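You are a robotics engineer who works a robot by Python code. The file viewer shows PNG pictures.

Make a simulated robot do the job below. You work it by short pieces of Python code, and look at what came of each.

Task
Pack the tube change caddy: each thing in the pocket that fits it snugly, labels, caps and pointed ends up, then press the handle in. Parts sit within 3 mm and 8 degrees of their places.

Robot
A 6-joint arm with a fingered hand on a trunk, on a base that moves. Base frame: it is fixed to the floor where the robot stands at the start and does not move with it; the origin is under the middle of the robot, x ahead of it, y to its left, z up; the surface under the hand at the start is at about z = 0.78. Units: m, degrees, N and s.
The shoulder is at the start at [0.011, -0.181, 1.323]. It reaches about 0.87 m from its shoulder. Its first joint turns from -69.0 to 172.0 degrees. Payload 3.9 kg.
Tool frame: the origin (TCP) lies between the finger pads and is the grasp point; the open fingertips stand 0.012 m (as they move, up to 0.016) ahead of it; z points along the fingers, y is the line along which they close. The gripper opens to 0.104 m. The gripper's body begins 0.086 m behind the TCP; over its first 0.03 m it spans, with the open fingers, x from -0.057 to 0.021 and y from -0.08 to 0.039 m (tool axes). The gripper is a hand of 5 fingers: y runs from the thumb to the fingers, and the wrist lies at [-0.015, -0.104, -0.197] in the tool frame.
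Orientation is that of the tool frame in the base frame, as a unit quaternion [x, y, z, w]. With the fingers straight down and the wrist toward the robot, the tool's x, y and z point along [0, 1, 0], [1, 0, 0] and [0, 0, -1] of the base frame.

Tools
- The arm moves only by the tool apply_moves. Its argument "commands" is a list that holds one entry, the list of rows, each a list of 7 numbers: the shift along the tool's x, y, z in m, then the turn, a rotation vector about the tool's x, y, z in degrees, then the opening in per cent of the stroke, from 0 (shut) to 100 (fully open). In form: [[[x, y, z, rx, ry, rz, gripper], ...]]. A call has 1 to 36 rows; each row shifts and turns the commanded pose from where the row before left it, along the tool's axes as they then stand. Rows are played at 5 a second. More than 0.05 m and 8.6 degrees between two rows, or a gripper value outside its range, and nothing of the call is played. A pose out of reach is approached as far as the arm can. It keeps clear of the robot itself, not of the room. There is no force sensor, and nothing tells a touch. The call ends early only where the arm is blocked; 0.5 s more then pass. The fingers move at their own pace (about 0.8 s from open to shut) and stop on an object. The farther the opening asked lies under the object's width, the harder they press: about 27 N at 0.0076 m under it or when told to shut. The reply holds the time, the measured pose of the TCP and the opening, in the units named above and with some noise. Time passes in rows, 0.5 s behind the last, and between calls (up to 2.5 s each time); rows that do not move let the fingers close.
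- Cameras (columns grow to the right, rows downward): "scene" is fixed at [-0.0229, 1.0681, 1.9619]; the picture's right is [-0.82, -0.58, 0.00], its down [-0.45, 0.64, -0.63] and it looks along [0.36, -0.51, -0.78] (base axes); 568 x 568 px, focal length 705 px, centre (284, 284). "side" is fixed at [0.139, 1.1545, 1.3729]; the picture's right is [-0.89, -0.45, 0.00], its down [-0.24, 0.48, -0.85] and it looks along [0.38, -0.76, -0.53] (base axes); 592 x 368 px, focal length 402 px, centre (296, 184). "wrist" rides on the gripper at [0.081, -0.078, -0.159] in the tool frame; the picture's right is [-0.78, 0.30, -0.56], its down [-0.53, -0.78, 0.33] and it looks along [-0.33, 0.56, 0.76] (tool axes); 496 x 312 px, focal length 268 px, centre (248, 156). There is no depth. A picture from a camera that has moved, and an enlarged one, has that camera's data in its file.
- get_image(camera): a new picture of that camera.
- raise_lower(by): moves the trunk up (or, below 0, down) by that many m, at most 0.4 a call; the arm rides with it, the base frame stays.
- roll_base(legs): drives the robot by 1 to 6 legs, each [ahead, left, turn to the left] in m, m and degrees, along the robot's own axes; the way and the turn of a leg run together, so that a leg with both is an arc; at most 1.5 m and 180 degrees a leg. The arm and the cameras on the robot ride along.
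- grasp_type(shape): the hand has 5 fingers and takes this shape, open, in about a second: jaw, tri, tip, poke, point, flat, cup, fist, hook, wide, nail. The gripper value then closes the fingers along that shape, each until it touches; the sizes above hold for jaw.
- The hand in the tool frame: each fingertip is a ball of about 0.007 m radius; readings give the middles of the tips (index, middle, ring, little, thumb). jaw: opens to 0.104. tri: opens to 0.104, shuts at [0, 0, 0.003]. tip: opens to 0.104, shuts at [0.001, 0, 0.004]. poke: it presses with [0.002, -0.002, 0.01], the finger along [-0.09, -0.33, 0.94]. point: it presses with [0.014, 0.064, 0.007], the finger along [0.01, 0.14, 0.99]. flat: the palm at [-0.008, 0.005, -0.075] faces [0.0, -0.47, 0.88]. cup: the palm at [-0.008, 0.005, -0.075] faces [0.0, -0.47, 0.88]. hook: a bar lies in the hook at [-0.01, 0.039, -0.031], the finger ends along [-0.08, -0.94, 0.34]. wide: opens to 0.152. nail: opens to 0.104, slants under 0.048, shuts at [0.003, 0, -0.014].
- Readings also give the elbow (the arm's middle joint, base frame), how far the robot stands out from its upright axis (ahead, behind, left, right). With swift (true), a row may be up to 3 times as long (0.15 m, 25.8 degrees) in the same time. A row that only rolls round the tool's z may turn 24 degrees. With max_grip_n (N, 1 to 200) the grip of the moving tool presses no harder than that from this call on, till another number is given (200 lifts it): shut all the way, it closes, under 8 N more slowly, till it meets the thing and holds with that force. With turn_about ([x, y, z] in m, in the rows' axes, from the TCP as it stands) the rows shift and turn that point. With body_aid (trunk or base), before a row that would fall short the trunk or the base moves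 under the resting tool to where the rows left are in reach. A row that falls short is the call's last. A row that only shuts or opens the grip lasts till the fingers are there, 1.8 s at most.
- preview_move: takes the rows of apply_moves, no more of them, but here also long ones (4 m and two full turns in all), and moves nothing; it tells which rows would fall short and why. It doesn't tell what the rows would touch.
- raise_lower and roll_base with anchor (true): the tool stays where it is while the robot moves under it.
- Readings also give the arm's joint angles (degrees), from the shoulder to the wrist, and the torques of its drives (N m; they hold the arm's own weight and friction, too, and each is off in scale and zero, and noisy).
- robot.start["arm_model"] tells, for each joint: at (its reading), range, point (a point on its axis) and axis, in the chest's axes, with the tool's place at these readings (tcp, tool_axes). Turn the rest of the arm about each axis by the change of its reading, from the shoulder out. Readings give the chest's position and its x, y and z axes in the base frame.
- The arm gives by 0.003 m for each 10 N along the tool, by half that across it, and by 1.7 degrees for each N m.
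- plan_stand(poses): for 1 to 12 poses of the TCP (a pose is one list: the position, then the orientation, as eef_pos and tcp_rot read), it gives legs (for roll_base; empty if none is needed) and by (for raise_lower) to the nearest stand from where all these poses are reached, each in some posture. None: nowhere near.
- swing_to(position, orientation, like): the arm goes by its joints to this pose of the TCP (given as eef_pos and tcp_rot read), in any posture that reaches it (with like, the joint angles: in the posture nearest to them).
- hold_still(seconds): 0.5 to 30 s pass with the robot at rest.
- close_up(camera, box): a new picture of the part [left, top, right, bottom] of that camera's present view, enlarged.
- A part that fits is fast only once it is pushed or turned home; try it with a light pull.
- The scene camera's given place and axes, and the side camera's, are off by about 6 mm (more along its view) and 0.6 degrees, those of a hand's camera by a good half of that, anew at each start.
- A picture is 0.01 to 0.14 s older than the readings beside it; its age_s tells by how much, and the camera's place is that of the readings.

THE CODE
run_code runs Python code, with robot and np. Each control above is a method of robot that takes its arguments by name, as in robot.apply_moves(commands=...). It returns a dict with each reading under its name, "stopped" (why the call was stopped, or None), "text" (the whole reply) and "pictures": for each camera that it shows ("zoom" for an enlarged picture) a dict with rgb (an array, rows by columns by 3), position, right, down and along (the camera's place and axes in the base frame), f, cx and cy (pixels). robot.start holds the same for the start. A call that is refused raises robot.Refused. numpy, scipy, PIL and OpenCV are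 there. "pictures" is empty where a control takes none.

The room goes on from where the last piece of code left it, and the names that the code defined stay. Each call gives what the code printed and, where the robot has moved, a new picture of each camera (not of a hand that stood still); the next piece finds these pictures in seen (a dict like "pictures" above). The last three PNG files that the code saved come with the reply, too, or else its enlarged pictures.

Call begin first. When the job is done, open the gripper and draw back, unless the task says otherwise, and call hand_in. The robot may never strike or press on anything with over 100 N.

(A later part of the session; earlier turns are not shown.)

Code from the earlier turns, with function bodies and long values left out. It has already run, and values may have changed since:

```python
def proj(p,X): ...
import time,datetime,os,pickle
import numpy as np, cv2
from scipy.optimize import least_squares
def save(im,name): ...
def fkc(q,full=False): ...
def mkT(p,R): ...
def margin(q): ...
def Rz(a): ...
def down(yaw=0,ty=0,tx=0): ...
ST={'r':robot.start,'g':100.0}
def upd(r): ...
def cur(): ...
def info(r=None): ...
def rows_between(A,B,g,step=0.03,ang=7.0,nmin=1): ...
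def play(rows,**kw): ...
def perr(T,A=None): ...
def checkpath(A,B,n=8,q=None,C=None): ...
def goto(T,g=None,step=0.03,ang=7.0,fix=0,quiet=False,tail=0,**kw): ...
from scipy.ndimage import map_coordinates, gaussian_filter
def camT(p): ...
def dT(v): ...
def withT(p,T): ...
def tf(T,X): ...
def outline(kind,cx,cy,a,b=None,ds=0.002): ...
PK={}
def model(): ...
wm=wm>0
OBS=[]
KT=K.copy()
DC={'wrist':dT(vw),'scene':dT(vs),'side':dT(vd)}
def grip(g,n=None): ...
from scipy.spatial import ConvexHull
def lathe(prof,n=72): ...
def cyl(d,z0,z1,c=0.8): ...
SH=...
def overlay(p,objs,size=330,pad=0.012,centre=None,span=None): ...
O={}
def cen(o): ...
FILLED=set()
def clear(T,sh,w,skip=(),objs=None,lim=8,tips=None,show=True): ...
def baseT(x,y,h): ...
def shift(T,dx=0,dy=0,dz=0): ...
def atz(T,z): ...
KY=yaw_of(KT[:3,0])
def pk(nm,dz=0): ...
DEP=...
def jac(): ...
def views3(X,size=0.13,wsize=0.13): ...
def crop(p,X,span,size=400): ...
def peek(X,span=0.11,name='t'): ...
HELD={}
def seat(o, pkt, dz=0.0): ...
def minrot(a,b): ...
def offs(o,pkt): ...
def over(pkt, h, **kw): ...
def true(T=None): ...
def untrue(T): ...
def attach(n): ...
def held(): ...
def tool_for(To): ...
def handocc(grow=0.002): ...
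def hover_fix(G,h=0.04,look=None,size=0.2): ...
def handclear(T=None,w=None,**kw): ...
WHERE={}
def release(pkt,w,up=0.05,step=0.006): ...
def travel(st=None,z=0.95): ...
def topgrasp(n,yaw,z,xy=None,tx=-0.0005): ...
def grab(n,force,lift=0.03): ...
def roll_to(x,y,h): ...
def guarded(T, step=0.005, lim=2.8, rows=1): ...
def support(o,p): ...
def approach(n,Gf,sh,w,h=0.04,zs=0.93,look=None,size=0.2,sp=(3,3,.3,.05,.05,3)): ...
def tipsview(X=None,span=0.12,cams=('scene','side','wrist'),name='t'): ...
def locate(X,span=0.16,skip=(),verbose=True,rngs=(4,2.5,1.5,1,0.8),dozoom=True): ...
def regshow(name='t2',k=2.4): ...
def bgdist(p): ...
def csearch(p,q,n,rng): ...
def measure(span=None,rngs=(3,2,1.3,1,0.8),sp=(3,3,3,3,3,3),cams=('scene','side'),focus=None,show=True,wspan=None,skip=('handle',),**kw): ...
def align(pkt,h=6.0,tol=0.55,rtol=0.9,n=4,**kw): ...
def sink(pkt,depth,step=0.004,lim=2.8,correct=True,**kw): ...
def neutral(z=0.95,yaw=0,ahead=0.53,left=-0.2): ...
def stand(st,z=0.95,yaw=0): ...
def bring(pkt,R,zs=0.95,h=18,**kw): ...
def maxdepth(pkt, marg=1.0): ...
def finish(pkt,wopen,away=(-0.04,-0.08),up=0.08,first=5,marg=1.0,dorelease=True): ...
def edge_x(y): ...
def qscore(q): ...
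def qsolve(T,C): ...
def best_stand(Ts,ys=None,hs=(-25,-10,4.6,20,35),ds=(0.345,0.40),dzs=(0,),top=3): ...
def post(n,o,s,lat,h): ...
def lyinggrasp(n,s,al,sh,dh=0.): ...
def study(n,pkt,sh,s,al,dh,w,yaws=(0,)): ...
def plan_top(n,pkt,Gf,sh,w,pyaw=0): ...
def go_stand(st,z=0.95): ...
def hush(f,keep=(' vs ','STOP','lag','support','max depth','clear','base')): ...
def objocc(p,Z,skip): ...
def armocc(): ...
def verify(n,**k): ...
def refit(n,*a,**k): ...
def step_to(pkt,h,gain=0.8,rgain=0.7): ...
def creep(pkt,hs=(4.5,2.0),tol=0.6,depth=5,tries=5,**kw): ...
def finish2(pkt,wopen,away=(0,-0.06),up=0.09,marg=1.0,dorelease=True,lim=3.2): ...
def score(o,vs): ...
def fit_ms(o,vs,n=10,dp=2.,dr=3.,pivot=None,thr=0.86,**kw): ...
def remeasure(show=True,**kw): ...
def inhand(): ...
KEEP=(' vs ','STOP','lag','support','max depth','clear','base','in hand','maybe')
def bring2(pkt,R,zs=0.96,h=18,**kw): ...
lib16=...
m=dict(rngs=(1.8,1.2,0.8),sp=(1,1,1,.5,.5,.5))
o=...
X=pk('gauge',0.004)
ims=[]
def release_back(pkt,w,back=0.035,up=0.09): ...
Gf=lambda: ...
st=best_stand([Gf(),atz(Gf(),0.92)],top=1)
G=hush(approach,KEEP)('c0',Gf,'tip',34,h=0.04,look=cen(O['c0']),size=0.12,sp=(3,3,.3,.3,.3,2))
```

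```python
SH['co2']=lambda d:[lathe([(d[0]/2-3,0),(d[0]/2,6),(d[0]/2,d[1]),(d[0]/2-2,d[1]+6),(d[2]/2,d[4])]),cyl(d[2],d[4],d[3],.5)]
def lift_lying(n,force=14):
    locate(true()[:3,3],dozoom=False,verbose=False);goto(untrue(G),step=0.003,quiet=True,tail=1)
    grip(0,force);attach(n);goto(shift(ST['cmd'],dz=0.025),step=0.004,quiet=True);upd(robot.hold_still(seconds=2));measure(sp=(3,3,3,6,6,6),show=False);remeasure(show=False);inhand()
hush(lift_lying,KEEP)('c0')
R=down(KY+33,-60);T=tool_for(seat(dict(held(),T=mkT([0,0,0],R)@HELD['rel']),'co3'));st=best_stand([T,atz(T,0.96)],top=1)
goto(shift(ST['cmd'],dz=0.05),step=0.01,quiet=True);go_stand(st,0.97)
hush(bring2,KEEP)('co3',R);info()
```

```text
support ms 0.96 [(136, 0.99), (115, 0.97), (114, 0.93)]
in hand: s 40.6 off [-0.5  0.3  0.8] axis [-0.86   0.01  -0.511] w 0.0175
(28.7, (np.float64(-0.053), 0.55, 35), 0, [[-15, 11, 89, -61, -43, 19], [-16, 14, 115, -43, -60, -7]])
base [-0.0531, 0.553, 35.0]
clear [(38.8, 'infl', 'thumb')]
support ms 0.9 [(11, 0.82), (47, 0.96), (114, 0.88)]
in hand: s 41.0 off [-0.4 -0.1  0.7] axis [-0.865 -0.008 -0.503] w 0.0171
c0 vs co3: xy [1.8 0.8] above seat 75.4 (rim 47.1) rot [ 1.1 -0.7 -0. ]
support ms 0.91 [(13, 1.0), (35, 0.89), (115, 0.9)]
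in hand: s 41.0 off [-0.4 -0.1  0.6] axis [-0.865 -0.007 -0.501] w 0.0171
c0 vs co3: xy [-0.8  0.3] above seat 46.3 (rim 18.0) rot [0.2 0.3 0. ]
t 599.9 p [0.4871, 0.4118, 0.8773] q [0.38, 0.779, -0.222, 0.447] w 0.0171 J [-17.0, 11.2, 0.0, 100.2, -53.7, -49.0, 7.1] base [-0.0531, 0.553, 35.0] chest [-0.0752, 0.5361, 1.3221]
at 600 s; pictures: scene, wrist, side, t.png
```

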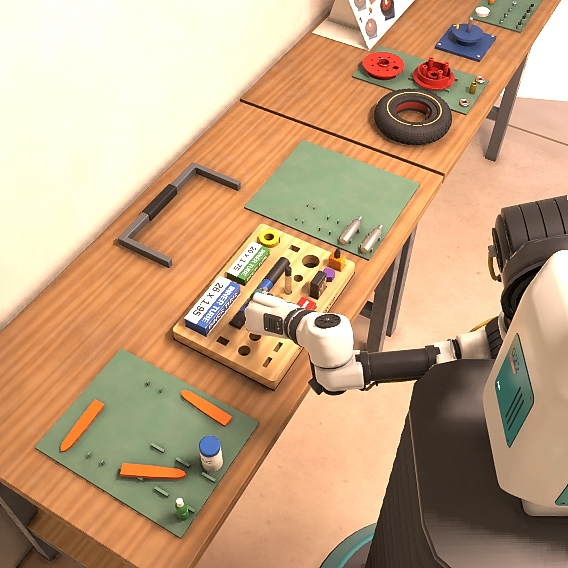

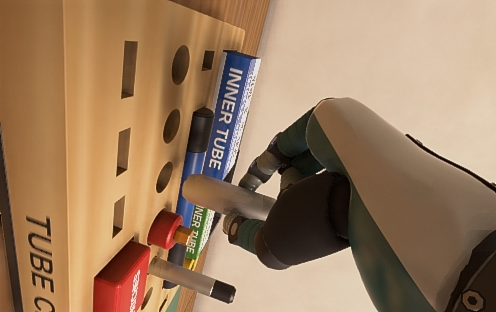

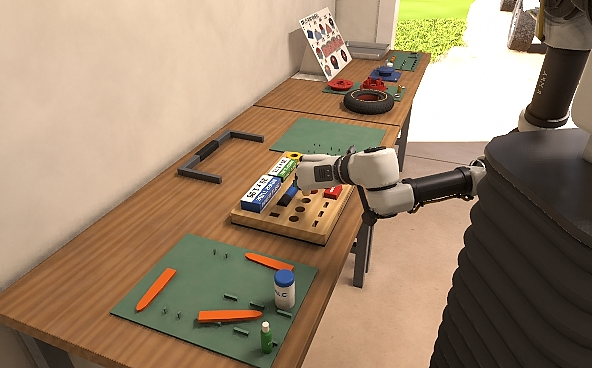

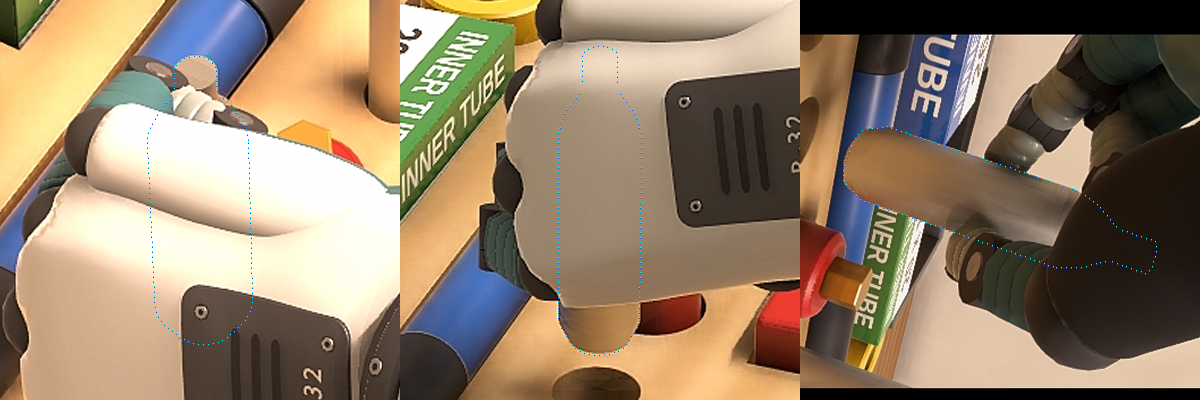

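```python
def seat_tilted(pkt,w,marg=1.5):
    creep(pkt,hs=(10,5.5,2),tol=0.8,depth=8,sp=(1,1,1,.5,.5,.5));finish2(pkt,w,dorelease=False,marg=marg);inhand();n=HELD['n']
    release_back(pkt,w,up=0.10);verify(n,cams=('side',),name='done')
hush(seat_tilted,KEEP)('co3',30)
def fetch_cart(n,pkt,yw=33):
    global G
    Gf=lambda:lyinggrasp(n,41,30,'tip',0.3);st=best_stand([Gf(),atz(Gf(),0.92)],top=1);go_stand(st,0.97)
    G=approach(n,Gf,'tip',34,h=0.04,look=cen(O[n]),size=0.12,sp=(3,3,.3,.3,.3,2));lift_lying(n)
    R=down(KY+yw,-60);T=tool_for(seat(dict(held(),T=mkT([0,0,0],R)@HELD['rel']),pkt));st=best_stand([T,atz(T,0.96)],top=1)
    goto(shift(ST['cmd'],dz=0.05),step=0.01,quiet=True);go_stand(st,0.97);bring2(pkt,R)
hush(fetch_cart,KEEP)('c1','co2');os.remove('pre.png')
```

```text
c0 vs co3: xy [-0.8 -0.2] above seat 38.3 (rim 10.0) rot [ 0.3  0.3 -0. ]
c0 vs co3: xy [-0.2  0.1] above seat 34.3 (rim 6.0) rot [0.2 0.3 0. ]
c0 vs co3: xy [ 0.3 -0.5] above seat 29.9 (rim 1.6) rot [0.3 0.3 0. ]
c0 vs co3: xy [-0.3  0.7] above seat 26.9 (rim -1.4) rot [0.4 0.5 0. ]
c0 vs co3: xy [-0.4  0. ] above seat 19.5 (rim -8.8) rot [ 0.4 -0.   0. ]
max depth 27.5
lag z [0.0, -0.0, -0.6, -0.3]
c0 vs co3: xy [ 0.9 -0.2] above seat 2.3 (rim -26.0) rot [ 0.5 -0.3 -0. ]
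clear [(7.4, 'caddy', 'thumb')]
in hand: s 40.8 off [-0.1 -0.9  0.2] axis [-0.87  -0.013 -0.493] w 0.0174
c0 vs co3: xy [ 0.8 -0.8] above seat 1.8 (rim -26.5) rot [-0.   0.1 -0. ]
base [-0.0303, 0.3051, 4.9]
support [(190, 0.98), (110, 0.8), (125, 0.93)]
clear [(4.3, 'matR', 'index'), (6.6, 'c2', 'thumb')]
lag z [0.6, 0.1, -0.4, -0.4]
support ms 0.89 [(130, 0.98), (97, 0.9), (112, 0.77)]
in hand: s 40.7 off [-0.1  0.7  0.1] axis [-0.861  0.004 -0.509] w 0.0182
base [-0.058, 0.5878, 34.8]
clear [(23.1, 'c0', 'thumb')]
support ms 0.95 [(11, 0.91), (39, 0.97), (114, 0.95)]
in hand: s 40.8 off [ 0.2  0.7 -0.3] axis [-0.864 -0.001 -0.503] w 0.0179
c1 vs co2: xy [ 1.1 -0.4] above seat 75.3 (rim 47.0) rot [0.5 0.2 0. ]
support ms 0.91 [(12, 1.0), (27, 0.93), (114, 0.89)]
in hand: s 40.9 off [ 0.1  0.8 -0.1] axis [-0.864 -0.001 -0.503] w 0.0179
c1 vs co2: xy [-0.4  0.4] above seat 46.9 (rim 18.6) rot [ 0.  -0.1  0. ]
at 646 s; pictures: scene, wrist, side, done.png, t.png
```

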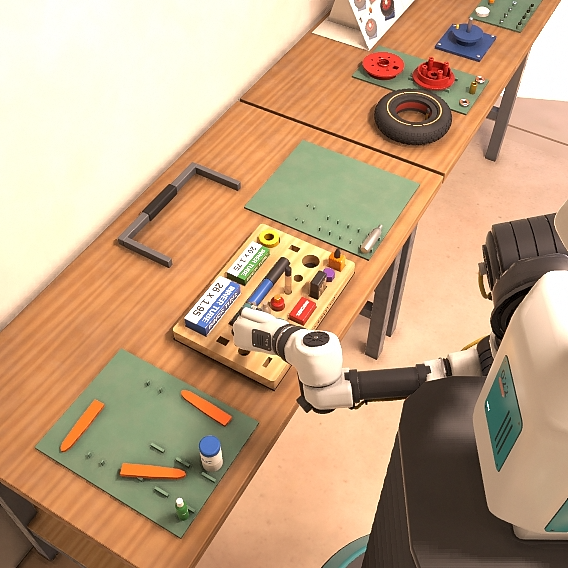

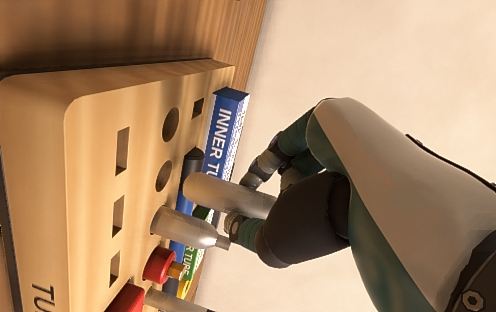

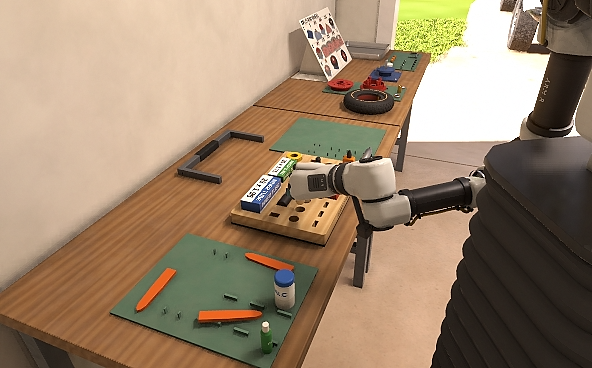

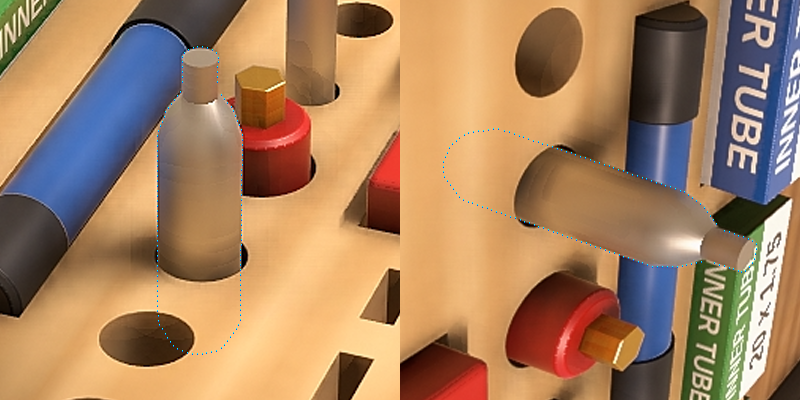

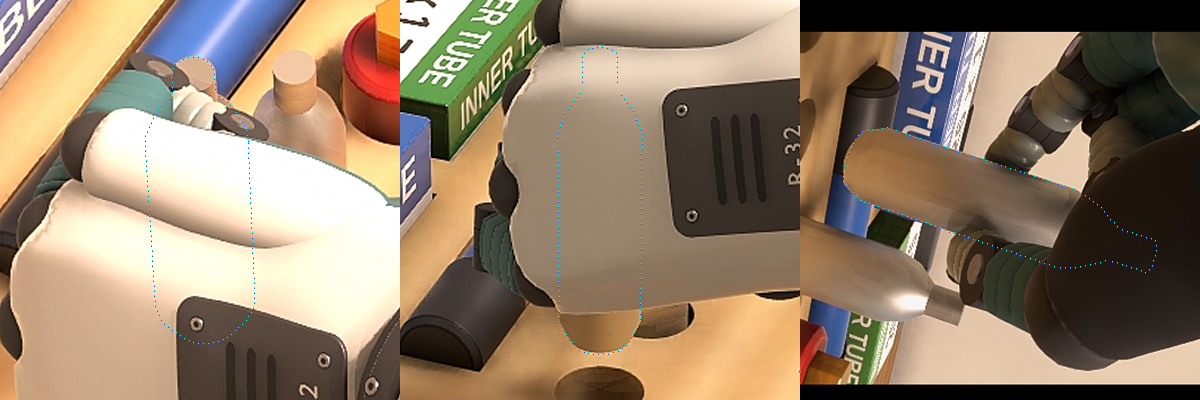

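```python
for k in DEP:
    if DEP[k]>28: DEP[k]=26.9
hush(seat_tilted,KEEP)('co2',30)
hush(fetch_cart,KEEP)('c2','co1',30);os.remove('pre.png');os.remove('done.png')
```

```text
c1 vs co2: xy [-0.2  0.9] above seat 37.0 (rim 10.1) rot [ 0.1  0.  -0. ]
c1 vs co2: xy [-1.2 -0.3] above seat 32.0 (rim 5.1) rot [ 0.1  0.1 -0. ]
c1 vs co2: xy [-0.1  0.2] above seat 29.1 (rim 2.2) rot [ 0.1  0.  -0. ]
c1 vs co2: xy [-0.7  0.8] above seat 25.1 (rim -1.8) rot [0.4 0.6 0. ]
c1 vs co2: xy [-0.7  0.1] above seat 19.2 (rim -7.7) rot [ 0.7  0.8 -0. ]
max depth 26.1
lag z [-0.9, 0.5, -1.4, -0.4]
c1 vs co2: xy [1.1 0.3] above seat 2.0 (rim -24.9) rot [-0.3 -0.   0. ]
clear [(6.9, 'caddy', 'thumb')]
in hand: s 39.4 off [ 0.3  0.5 -0.5] axis [-0.875  0.01  -0.485] w 0.018
c1 vs co2: xy [ 1.1 -0.4] above seat 0.5 (rim -26.4) rot [-0.4 -0.2  0. ]
(40.0, (np.float64(0.016), 0.375, -10), 0, [[9, 19, 83, 57, -65, -15], [8, 26, 104, 57, -75, 3]])
base [0.0226, 0.3714, -9.9]
E [ -83.12 -160.9    86.3   -86.35    0.94  -10.35] read-cmd [-118.7 -229.9  123.3] (0, None)
c2 dx [ 0.1 -0.3 -0.3 -0.3 -0.  -0.2] p [433.8 117.2 797.6]  res [(211, 0.09), (158, 0.12), None]
support [(210, 1.0), (157, 0.96), (0, 0)]
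clear [(4.3, 'matR', 'index')]

Traceback (most recent call last):
  File "code77", line 4, in <module>
    hush(fetch_cart,KEEP)('c2','co1',30);os.remove('pre.png');os.remove('done.png')
    ~~~~~~~~~~~~~~~~~~~~~^^^^^^^^^^^^^^^
  File "code55", line 6, in g
    with contextlib.redirect_stdout(b): return f(*a,**k)
                                               ~^^^^^^^^
  File "code76", line 8, in fetch_cart
    G=approach(n,Gf,'tip',34,h=0.04,look=cen(O[n]),size=0.12,sp=(3,3,.3,.3,.3,2));lift_lying(n)
RuntimeError: path not reachable q=[ 19.   8.   0.  40. 118. -68. -27.] m=30.9 e=0.1386
at 665 s; pictures: scene, wrist, side, t.png, done.png, pre.png
```

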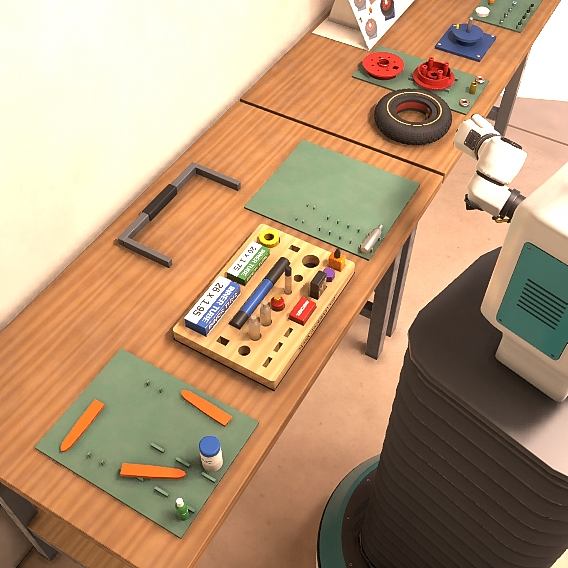

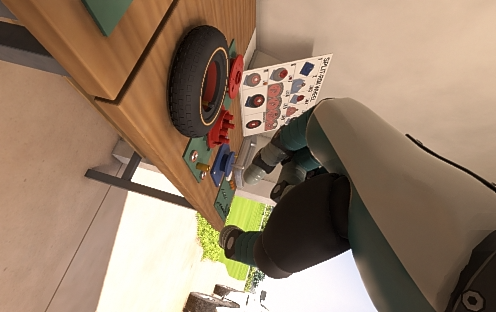

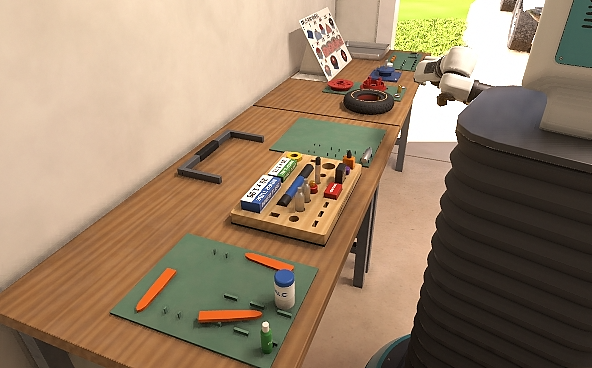

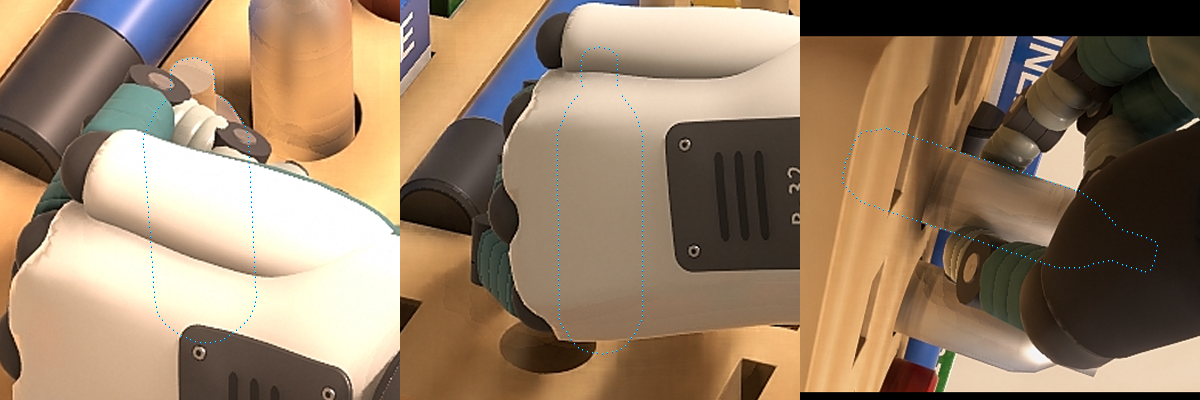

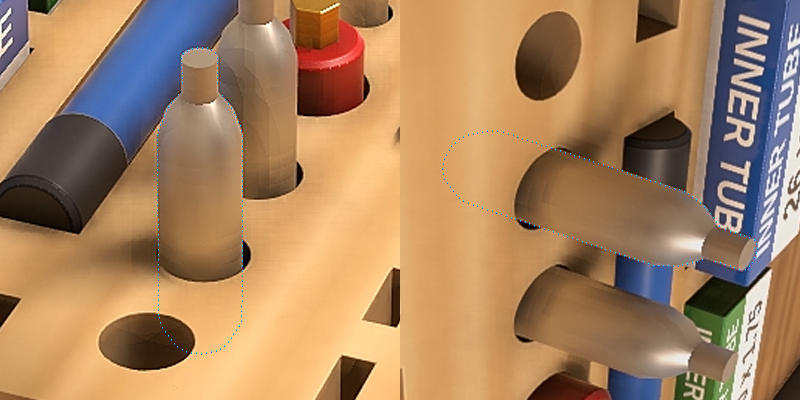

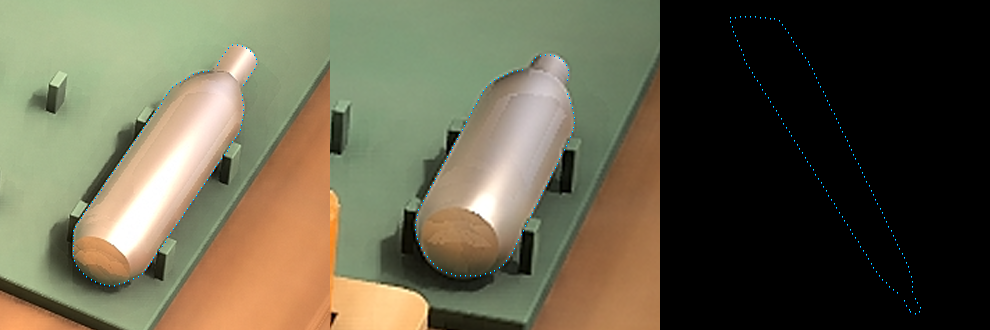

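```python
print(ST['r']['text']);print(ST['cmd'])
a=robot.start['pictures']['scene']['rgb'].astype(int);b=robot.get_image(camera='scene')['pictures']['scene']['rgb'].astype(int)
save(cv2.resize(np.hstack([a[:260,280:],b[:260,280:]]).astype(np.uint8),None,fx=2,fy=2,interpolation=cv2.INTER_CUBIC),'t')
```

```text
time_s: 664.6
eef_pos: [0.3186, -0.155, 0.9638]
tcp_rot: [0.663, 0.581, -0.35, 0.317]
gripper_width: 0.0338
shape: tip
fingertips: [[-0.0002, 0.0239, 0.0042], [-0.0079, -0.0039, -0.0483], [-0.0247, -0.0073, -0.0548], [-0.0357, -0.0077, -0.0625], [-0.0012, -0.0254, 0.0028]]
joint angles: [-14.0, 24.4, 0.0, 113.8, -32.2, -62.5, -2.0]
joint torques: [3.15, 9.19, 0.04, 5.29, -1.06, 0.35, 0.18]
elbow: [-0.0642, 0.0626, 1.0234]
joints allow a turn about the tool's z of: [150.0, -90.0]
trunk travel left (down, up): [-0.425, 0.032]
robot x, y, heading: [0.0226, 0.3714, -9.9]
stands out: [0.427, 0.312, 0.296, 0.485]
chest position: [-0.0065, 0.3731, 1.3218]
chest axes: [[0.9851, -0.172, -0.0032], [0.172, 0.9851, 0.0026], [0.0027, -0.0031, 1.0]]
[[-0.0761  0.9961 -0.0439  0.4373]
 [ 0.8627  0.0879  0.4981  0.0749]
 [ 0.5     0.     -0.866   0.8405]
 [ 0.      0.      0.      1.    ]]
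at 665 s; pictures: t.png
```

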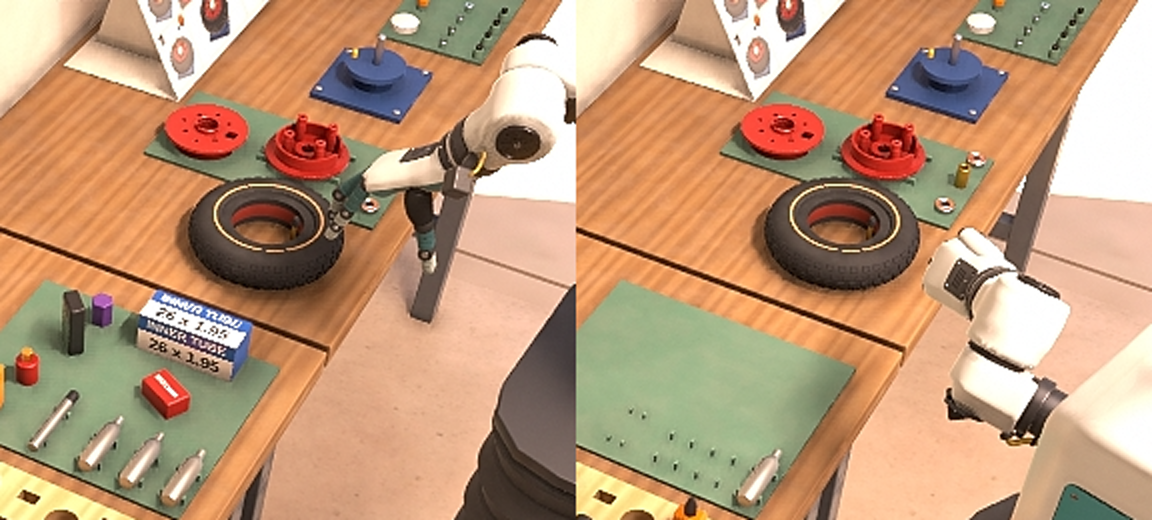

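```python
ST['cmd']=cur();ST['E']=np.zeros(6);b=ST['r']['robot x, y, heading']
T=baseT(*b)@mkT([0.53,-0.2,0.97],down(0))
print(robot.preview_move(commands=[rows_between(cur(),T,ST['g'])])['text'])
T1=cur();T1[:3,3]+=Rz(b[2])@[0.1,0,0.03];print(robot.preview_move(commands=[rows_between(cur(),T1,ST['g'])+rows_between(T1,T,ST['g'])])['text'])
```

```text
every row is in reach
fingertips at the last pose, as now bent (base frame): [[0.532, 0.079, 0.966], [0.503, 0.076, 1.018], [0.497, 0.06, 1.025], [0.494, 0.049, 1.032], [0.483, 0.087, 0.967]]
every row is in reach
fingertips at the last pose, as now bent (base frame): [[0.532, 0.079, 0.966], [0.503, 0.076, 1.018], [0.497, 0.06, 1.025], [0.494, 0.05, 1.032], [0.484, 0.088, 0.967]]
at 665 s; pictures: scene, wrist, side
```

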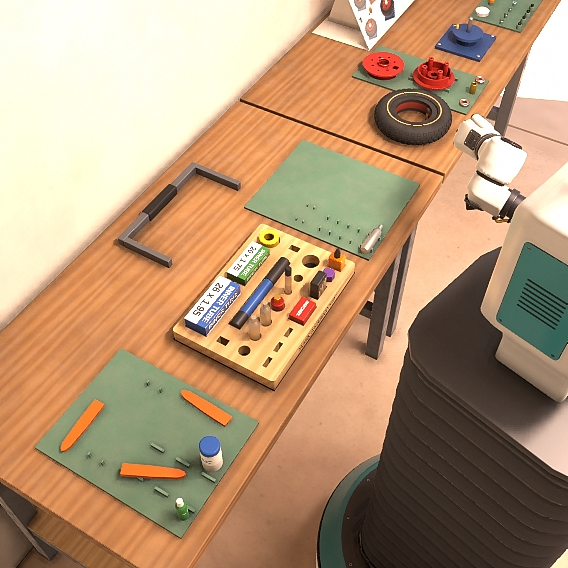

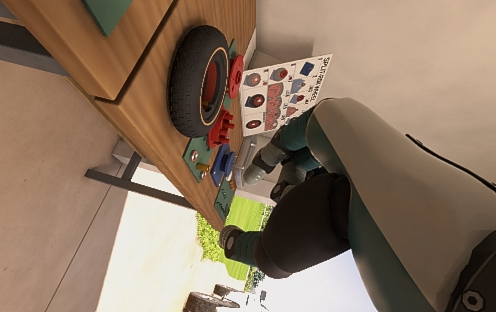

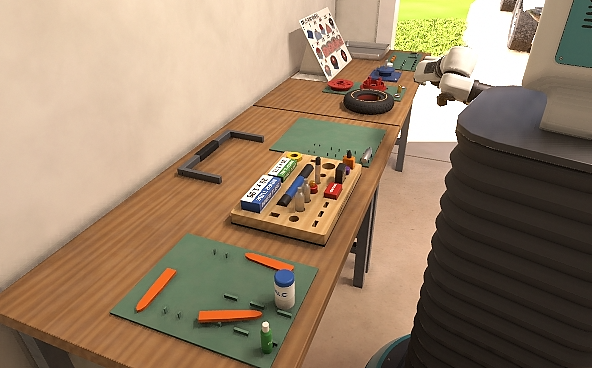

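```python
lib25=r'''
def goto(T,g=None,step=0.03,ang=7.0,fix=0,quiet=False,tail=0,**kw):
    if g is not None: ST['g']=float(g)
    A=ST['cmd'];rows=rows_between(A,T,ST['g'],step,ang)+[[0,0,0,0,0,0,ST['g']]]*tail
    dp,dr=perr(T,A)
    if np.linalg.norm(dp)>12 or np.linalg.norm(dr)>4:
        tx=robot.preview_move(commands=[rows if len(rows)<=36 else rows_between(A,T,ST['g'],0.045,8)])['text']
        if 'every row is in reach' not in tx: raise RuntimeError('preview: '+tx[:500])
        q,m,e=checkpath(A,T)
        if e>2e-3 or m<1: raise RuntimeError(f'path not reachable q={np.round(q)} m={m:.1f} e={e:.4f}')
    r=play(rows,**kw);ST['cmd']=T.copy();dp,dr=perr(T)
    if r.get('stopped') or np.linalg.norm(dp)>7.5 or np.linalg.norm(dr)>3:
        ST['cmd']=cur();ST['E']=np.zeros(6);raise RuntimeError('short move %s %s\n%s'%(np.round(dp,1),np.round(dr,1),r['text']))
    if not quiet: print('err mm',np.round(dp,1),'deg',np.round(dr,2),'w',r['gripper_width'],'J',np.round(r['joint angles']).astype(int))
    return r
'''
exec(lib25)
goto(T1);goto(T)
O['c2']['zax']=0.7971
hush(fetch_cart,KEEP)('c2','co1',30);os.remove('pre.png')
```

```text
err mm [ 3.2  1.6 -0.1] deg [0. 0. 0.] w 0.0338 J [  7  18   0 100 -31 -63 -14]
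err mm [1.1 1.2 1.4] deg [ 0.05 -0.41 -0.08] w 0.0338 J [ 21  -6   0 103  -6 -87  -2]
, 0, [[9, 19, 83, 57, -64, -15], [8, 26, 104, 58, -75, 3]])
E [-5.21 -0.13 -0.02  0.31 -0.21 -0.04] read-cmd [-4.9  1.1 -0.3] (395, 0.19)
c2 dx [ 0.3 -0.8 -0.5 -0.2 -0.  -0.1] p [434.2 116.4 796.9]  res [(213, 0.11), (150, 0.1), (126, 0.11)]
support [(213, 1.0), (157, 0.92), (127, 1.0)]
clear [(4.3, 'matR', 'index')]
lag z [0.7, 0.6, -0.1, 0.2]
w 0.019 [[0.3, 14.7, 4.9], [-7.8, -2.9, -49.7], [-25.1, -6.9, -57.1], [-36.4, -7.9, -64.3], [0.1, -16.3, 2.5]]
E [-3.87  0.76  0.68 -0.07  0.11 -0.31] read-cmd [-2.1  1.   1.1] (474, 0.18)
c2 dx [ 0.   0.2 -1.  -0.5 -0.8  0.4] p [434.6 116.7 820.1]  res [(144, 0.11), (114, 0.13), (109, 0.19)]
support ms 0.97 [(143, 0.98), (116, 0.97), (116, 0.95)]
in hand: s 41.2 off [-1.  -0.1  1.7] axis [-0.864  0.007 -0.503] w 0.0157
(27.9, (np.float64(-0.057), 0.6, 35), 0, [[-12, 6, 86, -67, -46, 19], [-11, 5, 112, -50, -60, -9]])
base [-0.0537, 0.6005, 35.7]

Traceback (most recent call last):
  File "code80", line 20, in <module>
    hush(fetch_cart,KEEP)('c2','co1',30);os.remove('pre.png')
    ~~~~~~~~~~~~~~~~~~~~~^^^^^^^^^^^^^^^
  File "code55", line 6, in g
    with contextlib.redirect_stdout(b): return f(*a,**k)
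                                               ~^^^^^^^^
  File "code76", line 10, in fetch_cart
    goto(shift(ST['cmd'],dz=0.05),step=0.01,quiet=True);go_stand(st,0.97);bring2(pkt,R)
                                                                          ~~~~~~^^^^^^^
  File "code71", line 3, in bring2
    goto(atz(T,zs),quiet=True,ang=4,step=0.02);clear(true(T),ST['r']['shape'],ST['r']['gripper_width']*1000,skip=[HELD['n']])
    ~~~~^^^^^^^^^^^^^^^^^^^^^^^^^^^^^^^^^^^^^^
RuntimeError: preview: would fall short: row 8, 9, 10, 11, 12, 13, 14, 15 (row 8: the arm would meet the robot's body; short by 0.014 m and 3.0 degrees; another posture of the arm reaches the last pose; with body_aid the robot looks for a place from which the rows are in reach)
fingertips at the last pose, as now bent (base frame): [[0.494, 0.496, 0.959], [0.451, 0.528, 0.997], [0.451, 0.524, 1.015], [0.451, 0.521, 1.028], [0.468, 0.479, 0.958]]
at 689 s; pictures: scene, wrist, side, pre.png
```

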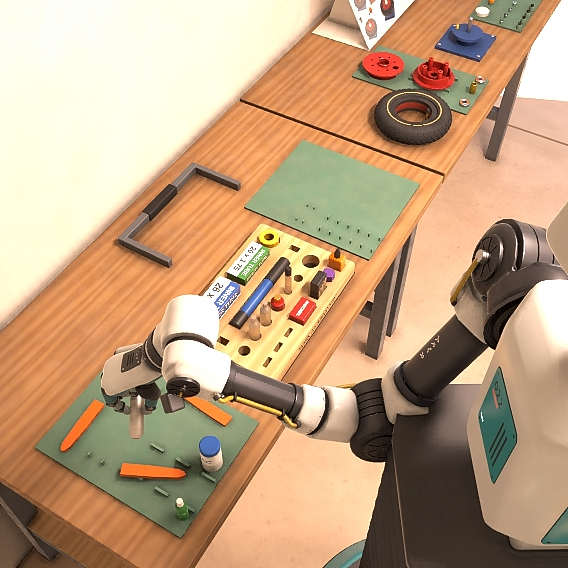

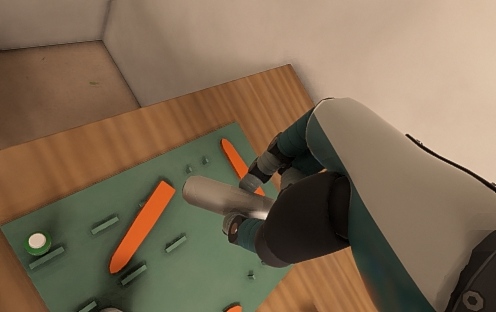

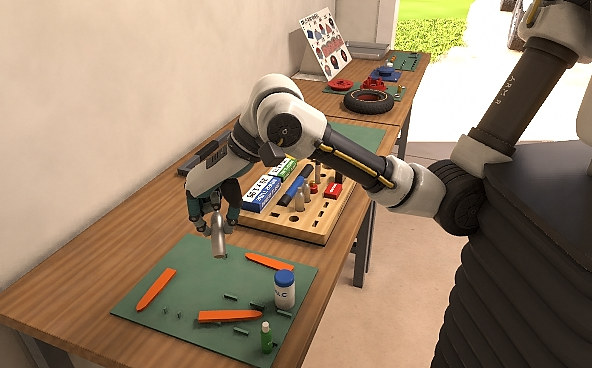

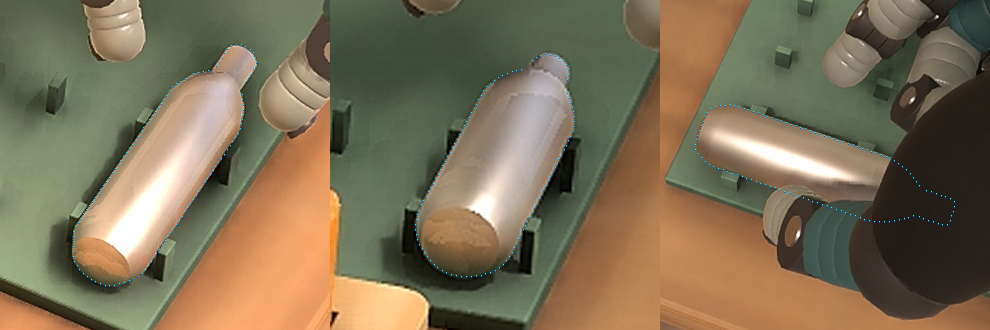

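```python
def elb(q): return fkc(np.array(q,float),True)[1][2]
for q in([-17,11.2,0,100,-53,-49,7],[-11,5,0,112,-50,-60,-9],[21,-6,0,103,-6,-87,-2],[10,10,0,109,9,-81,4],[9,-8,0,117,-1,-89,-10],ST['r']['joint angles']): print(q[:2],elb(q))
def eclear(q):
    e=elb(q);d=np.array([abs(e[0]-0.02)-0.10,abs(e[1])-0.09]);return np.linalg.norm(np.maximum(d,0))+min(d.max(),0)
def qscore(q): return min(margin(q),(q[3]-2)*0.6,(80-q[1])*0.8,(-q[5]-5)*0.9,(eclear(q)-0.135)*600)
print([round(eclear(q),3) for q in([-17,11.2,0,100,-53,-49,7],[-11,5,0,112,-50,-60,-9],[21,-6,0,103,-6,-87,-2],[10,10,0,109,9,-81,4],[9,-8,0,117,-1,-89,-10])])
for yw in(30,45):
    R=down(KY+yw,-60);T=tool_for(seat(dict(held(),T=mkT([0,0,0],R)@HELD['rel']),'co1'));clear(true(T),'tip',30,skip=['c2']);st=best_stand([T,atz(T,0.96)],top=3,ds=(0.40,0.47,0.54),hs=(20,35,50,62))
```

```text
[-17, 11.2] [-0.0263 -0.2425 -0.3174]
[-11, 5] [ 0.0064 -0.2071 -0.3276]
[21, -6] [ 0.1858 -0.1435 -0.2951]
[10, 10] [ 0.126  -0.2357 -0.314 ]
[9, -8] [ 0.1208 -0.1322 -0.3175]
[20.8, -6.5] [ 0.1847 -0.1407 -0.2953]
[np.float64(0.152), np.float64(0.117), np.float64(0.085), np.float64(0.146), np.float64(0.042)]
clear [(6.7, 'caddy', 'thumb')]
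(39.7, (np.float64(-0.193), 0.551, 50), 0, [[-1, 22, 69, -52, -52, 27], [-4, 30, 96, -34, -70, 9]])
(34.7, (np.float64(-0.186), 0.471, 62), 0, [[-3, 24, 71, -47, -62, 32], [-8, 35, 97, -32, -80, 18]])
(33.4, (np.float64(-0.127), 0.6, 50), 0, [[-16, 24, 84, -51, -57, 31], [-22, 37, 111, -33, -76, 19]])
clear [(6.7, 'caddy', 'thumb')]
(40.7, (np.float64(-0.18), 0.39, 62), 0, [[-1, 20, 71, -53, -51, 26], [-3, 28, 97, -36, -68, 6]])
(32.0, (np.float64(-0.186), 0.47, 50), 0, [[1, 18, 71, -56, -41, 21], [-1, 23, 97, -35, -58, -3]])
(30.6, (np.float64(-0.123), 0.55, 50), 0, [[-19, 23, 87, -55, -44, 27], [-24, 35, 113, -34, -63, 12]])
at 689 s; pictures: none, as the robot has not moved
```

```python
def eclear(q):
    e=elb(q);return np.hypot(e[0]+0.03,e[1])
def qscore(q): return min(margin(q),(q[3]-2)*0.6,(80-q[1])*0.8,(-q[5]-5)*0.9,(eclear(q)-0.21)*600)
def roll2(st):
    b=ST['r']['robot x, y, heading']
    if st[2]<b[2]-3: roll_to(b[0],b[1],st[2])
    roll_to(*st)
roll_to(-0.19,0.55,50)
hush(bring2,KEEP)('co1',down(KY+30,-60));hush(seat_tilted,KEEP)('co1',30);os.remove('t.png')
```

```text
base [-0.1934, 0.5491, 50.5]
clear [(25.2, 'c1', 'thumb')]
support ms 0.96 [(21, 0.86), (25, 1.0), (119, 0.97)]
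in hand: s 41.8 off [-1.6 -0.6  2.5] axis [-0.855  0.022 -0.518] w 0.0178
c2 vs co1: xy [-0.4 -3.3] above seat 71.4 (rim 44.5) rot [-1.1  0.4 -0. ]
support ms 0.93 [(19, 1.0), (19, 1.0), (120, 0.91)]
in hand: s 41.9 off [-1.7 -0.4  2.8] axis [-0.855  0.023 -0.518] w 0.0178
c2 vs co1: xy [ 1.  -0.4] above seat 45.5 (rim 18.6) rot [-0.3  0.  -0. ]
c2 vs co1: xy [1.4 1.4] above seat 36.1 (rim 9.2) rot [ 0.3 -0.6  0. ]
c2 vs co1: xy [-1.   0.3] above seat 33.3 (rim 6.4) rot [ 0.8 -1.1 -0. ]
c2 vs co1: xy [0.5 0. ] above seat 28.6 (rim 1.7) rot [ 0.5 -0.7  0. ]
c2 vs co1: xy [0.2 0.4] above seat 26.0 (rim -0.9) rot [ 0.6 -0.5  0. ]
c2 vs co1: xy [-0.8 -0.1] above seat 19.8 (rim -7.1) rot [-0.1 -0.3 -0. ]
max depth 26.1
lag z [-0.7, 0.1, 0.7, -2.2]
c2 vs co1: xy [0.9 0.3] above seat 2.0 (rim -24.9) rot [-0.3  0.1 -0. ]
clear [(7.6, 'caddy', 'thumb')]
in hand: s 39.9 off [-1.4 -1.1  2.3] axis [-0.856 -0.003 -0.517] w 0.0175
c2 vs co1: xy [ 1.1 -0.3] above seat 0.5 (rim -26.4) rot [-0.2 -0.1  0. ]
at 711 s; pictures: scene, wrist, side, done.png
```

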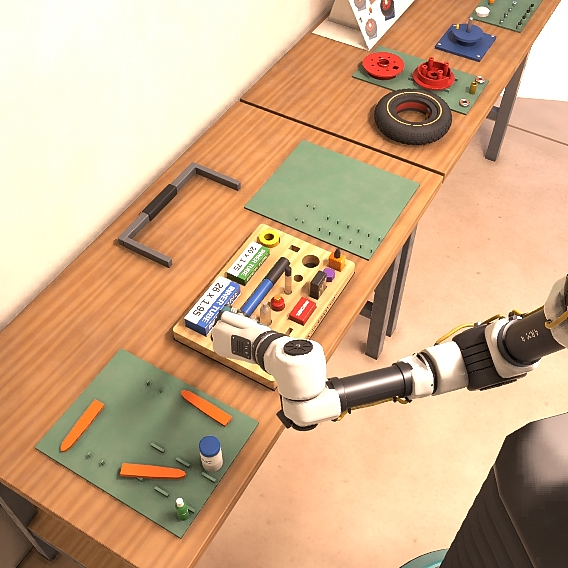

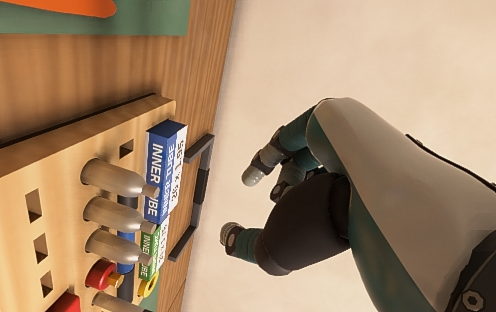

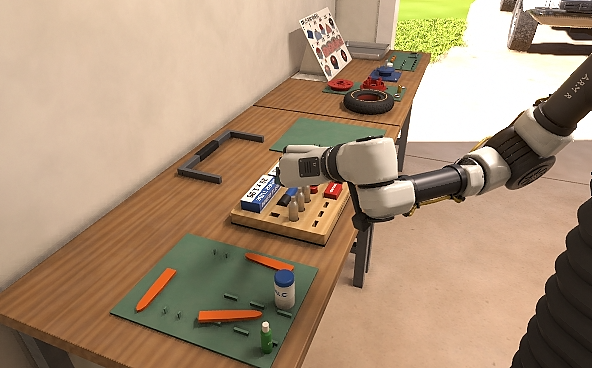

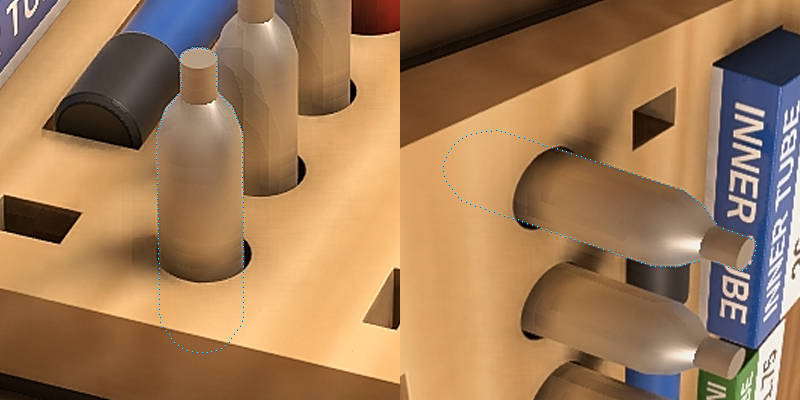

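```python
Gg=lambda:topgrasp('glue',40,0.7857+0.040,tx=0)
for py in(0,-15,15): G,T=plan_top('glue','glue',Gg,'tip',33,py)
Gt=lambda:topgrasp('talc',40,0.7857+0.0635,tx=0)
Osave=O['glue']['T'].copy();O['glue']['T']=seat(O['glue'],'glue')
for py in(0,-15,15,30): plan_top('talc','talc',Gt,'tri',50,py)
O['glue']['T']=Osave
G,T=plan_top('glue','glue',Gg,'tip',33,0)
st=best_stand([G,atz(G,0.94)],top=2,hs=(20,35,50,62),ds=(0.345,0.40,0.47));st2=best_stand([T,atz(T,0.96)],top=2,hs=(-10,4.6,20))
```

```text
glue pick clear [(32.7, 'matL', 'index')]
glue place clear [(2.9, 'multi', 'thumb'), (6.0, 'caddy', 'index')]
glue pick clear [(32.7, 'matL', 'index')]
glue place clear [(4.1, 'multi', 'thumb'), (6.0, 'caddy', 'index')]
glue pick clear [(32.7, 'matL', 'index')]
glue place clear [(3.8, 'multi', 'thumb'), (6.0, 'caddy', 'index')]
talc pick clear [(48.1, 'C', 'thumb')]
talc place clear [(7.1, 'oil', 'thumb')]
talc pick clear [(48.1, 'C', 'thumb')]
talc place clear [(12.2, 'oil', 'thumb')]
talc pick clear [(48.1, 'C', 'thumb')]
talc place clear [(5.4, 'oil', 'thumb')]
talc pick clear [(48.1, 'C', 'thumb')]
talc place clear [(7.9, 'oil', 'thumb')]
glue pick clear [(32.7, 'matL', 'index')]
glue place clear [(2.9, 'multi', 'thumb'), (6.0, 'caddy', 'index')]
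(23.8, (np.float64(-0.127), 0.6, 62), 0, [[-7, 18, 103, 1, -63, 30], [-4, 27, 120, 8, -82, 33]])
(14.2, (np.float64(-0.127), 0.6, 50), 0, [[5, 3, 96, -4, -64, 11], [10, 4, 111, -3, -84, 10]])
(36.7, (np.float64(-0.057), 0.6, 4.6), 0, [[16, 20, 79, 22, -59, -4], [19, 26, 97, 25, -78, 3]])
(34.9, (np.float64(-0.055), 0.577, 4.6), 0, [[16, 17, 81, 18, -60, -3], [19, 22, 99, 21, -80, 3]])
at 711 s; pictures: none, as the robot has not moved
```

```python
def go_stand(st,z=0.97):
    b=ST['r']['robot x, y, heading']
    if np.hypot(b[0]-st[0],b[1]-st[1])<0.02 and abs(b[2]-st[2])<2.5: travel(None,z);return
    neutral(z,0,0.53,-0.26);roll_to(*st)
Gg=lambda:topgrasp('glue',50,0.7857+0.040,tx=0)
go_stand((-0.16,0.58,60));hush(approach,KEEP)('glue',Gg,'tip',33,h=0.045,sp=(3,3,.3,.05,.05,.05));grab('glue',10,0.03);hush(measure)(show=False);remeasure(show=False)
go_stand((-0.055,0.58,4.6));hush(bring2,KEEP)('glue',down(KY-10));clear(true(tool_for(seat(held(),'glue'))),'tip',26,skip=['glue'])
hush(creep,KEEP)('glue',hs=(9,5,2));hush(finish2,KEEP)('glue',25,away=(0,-0.04),up=0.11);os.remove('pre.png')
```

```text
base [-0.1594, 0.5841, 60.1]
support [(118, 0.97), (155, 0.98), (94, 0.96)]
clear [(32.7, 'matL', 'index')]
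lag z [0.5, 1.1, 1.4, 0.3]
w 0.013 [[0.7, 12.4, 3.7], [-9.3, -4.4, -51.2], [-24.5, -7.2, -60.0], [-36.4, -7.6, -65.8], [-0.2, -13.9, 3.8]]
w 0.0132
support ms 0.97 [(70, 1.0), (111, 1.0), (90, 0.91)]
base [-0.0586, 0.576, 2.9]
clear [(25.1, 'multi', 'thumb')]
support ms 0.96 [(75, 0.99), (122, 0.96), (95, 0.94)]
in hand: s 40.4 off [-0.4  0.2 -0. ] axis [ 0.015  0.    -1.   ] w 0.0124
glue vs glue: xy [-0.7 -1.4] above seat 73.6 (rim 46.7) rot [-1.2 -1.3 -0. ]
support ms 0.95 [(78, 0.94), (90, 0.96), (93, 0.96)]
in hand: s 40.5 off [-0.3  0.4  0. ] axis [ 0.009  0.011 -1.   ] w 0.0134
glue vs glue: xy [ 0. -0.] above seat 43.2 (rim 16.3) rot [0.6 0.7 0. ]
clear [(2.8, 'multi', 'thumb'), (6.2, 'caddy', 'thumb')]
glue vs glue: xy [-0.2  0.9] above seat 36.6 (rim 9.7) rot [0.1 0.5 0. ]
glue vs glue: xy [ 0.3 -0.2] above seat 32.4 (rim 5.5) rot [ 0.1  0.  -0. ]
glue vs glue: xy [-0.5  0.3] above seat 29.5 (rim 2.6) rot [ 0.1 -0.  -0. ]
glue vs glue: xy [0.2 0.5] above seat 24.2 (rim -2.7) rot [ 0.9  0.4 -0. ]
glue vs glue: xy [-0.5  0.4] above seat 22.0 (rim -4.9) rot [1.6 0.6 0. ]
max depth 26.1
lag z [0.9, 0.2, 0.3, -0.3]
glue vs glue: xy [0.1 0.7] above seat 1.5 (rim -25.4) rot [-0. -0.  0.]
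clear [(7.0, 'multi', 'thumb')]
glue vs glue: xy [-0.2  0.5] above seat 2.3 (rim -24.6) rot [-0.2 -0.1  0. ]
at 748 s; pictures: scene, wrist, side, t.png
```

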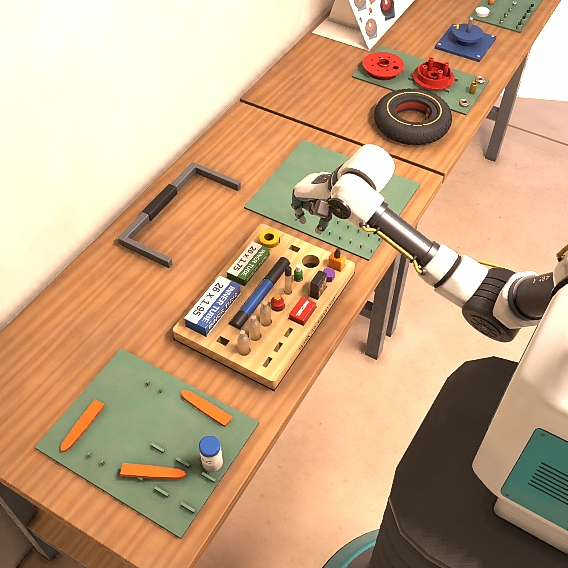

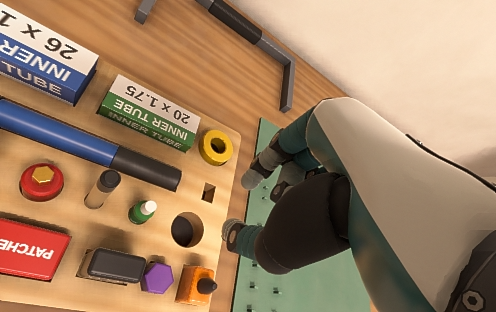

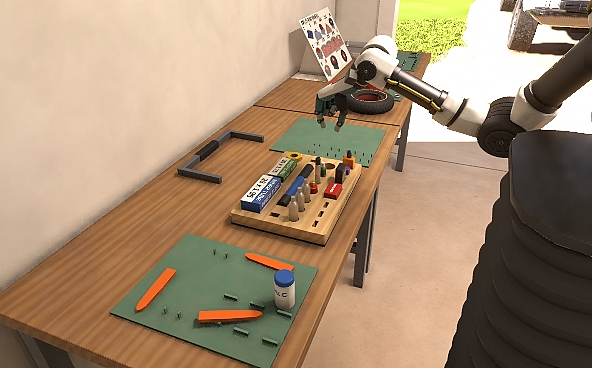

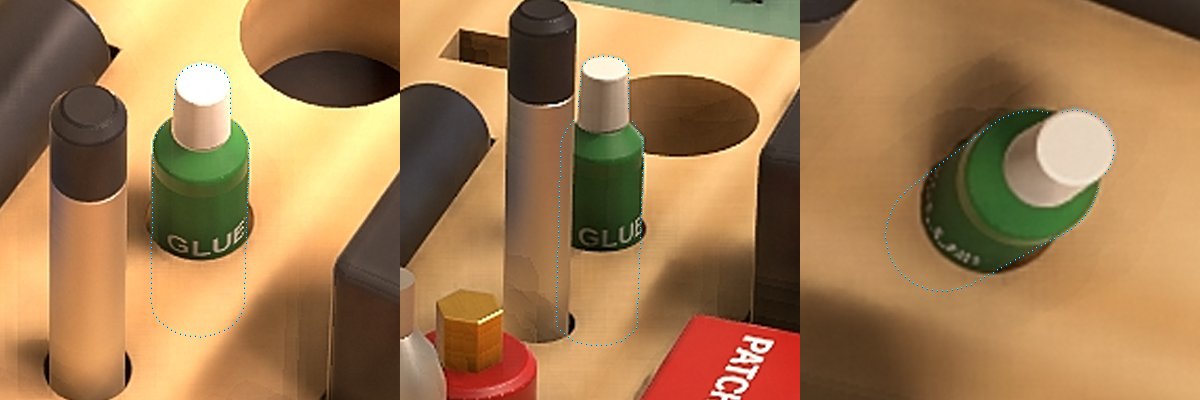

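```python
def pocket_depth2(nm,p):
    P,N=outline(*PK[nm],ds=0.001);X=tf(KT,P);Nw=N@KT[:3,:3].T;vd_=X-p['position'];k=np.sum(Nw*vd_,1)/np.linalg.norm(vd_[:,:2],axis=1)>0.3
    u=proj(p,X)
    if u.min()<3 or u[:,0].max()>490 or u[:,1].max()>308 or not wm[u[:,1].astype(int),u[:,0].astype(int)].all(): return None
    hull=ConvexHull(u);G=gaussian_filter(p['rgb'][...,0].astype(np.float32),0.4);ds=np.arange(8,36,0.25);val=[]
    for d in ds:
        a=proj(p,X[k]-[0,0,(d-1.5)/1000]);b=proj(p,X[k]-[0,0,(d+1.5)/1000]);ok=(b@hull.equations[:,:2].T+hull.equations[:,2]).max(1)<-1.5
        val.append(np.mean(np.log(map_coordinates(G,(a[ok]-.5).T[::-1],order=1)+5)-np.log(map_coordinates(G,(b[ok]-.5).T[::-1],order=1)+5)) if ok.sum()>3 else -1)
    i=np.argmax(val);return float(ds[i]) if val[i]>0.12 else None
RC=[]
for p,(e,n2,ok) in OBS[:-2]:
    P0,N0,I0=model();X=tf(KT,P0);T0_=camT(p)@DC['wrist']
    s_=least_squares(lambda v:np.sum((proj(withT(p,T0_@dT(v)),X[ok])-e[ok])*n2[ok],1)-0.37,np.zeros(6),loss='cauchy',f_scale=.3,x_scale='jac') if len(X)==len(ok) else None
    RC.append(withT(p,T0_@dT(s_.x)) if s_ is not None else withT(p,T0_))
for nm in('glue','gauge','co3','talc','infl','multi','lev3','hR','hL'): print(nm,[d for d in (pocket_depth2(nm,p) for p in RC) if d])
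```

```text
glue [24.75, 26.0, 25.5, 26.25, 24.5, 27.0, 23.0, 24.0]
gauge [28.75, 29.25, 27.0, 27.75, 35.25, 26.25, 31.75, 30.25]
co3 [27.75, 27.0, 27.75, 30.0, 30.0, 29.25, 30.0, 29.25, 30.25]
talc [28.25, 30.0, 27.75, 28.0, 26.5]
infl [15.75, 15.0, 16.25, 19.0, 17.5, 17.75, 18.0, 17.25]
multi [27.75, 15.0, 28.75, 28.5, 29.0, 29.5, 27.75]
lev3 [27.5, 28.75, 28.75, 29.75, 35.75, 31.25, 29.5]
hR [29.25, 25.25, 24.0]
hL [26.25, 25.0, 26.5]
at 748 s; pictures: none, as the robot has not moved
```

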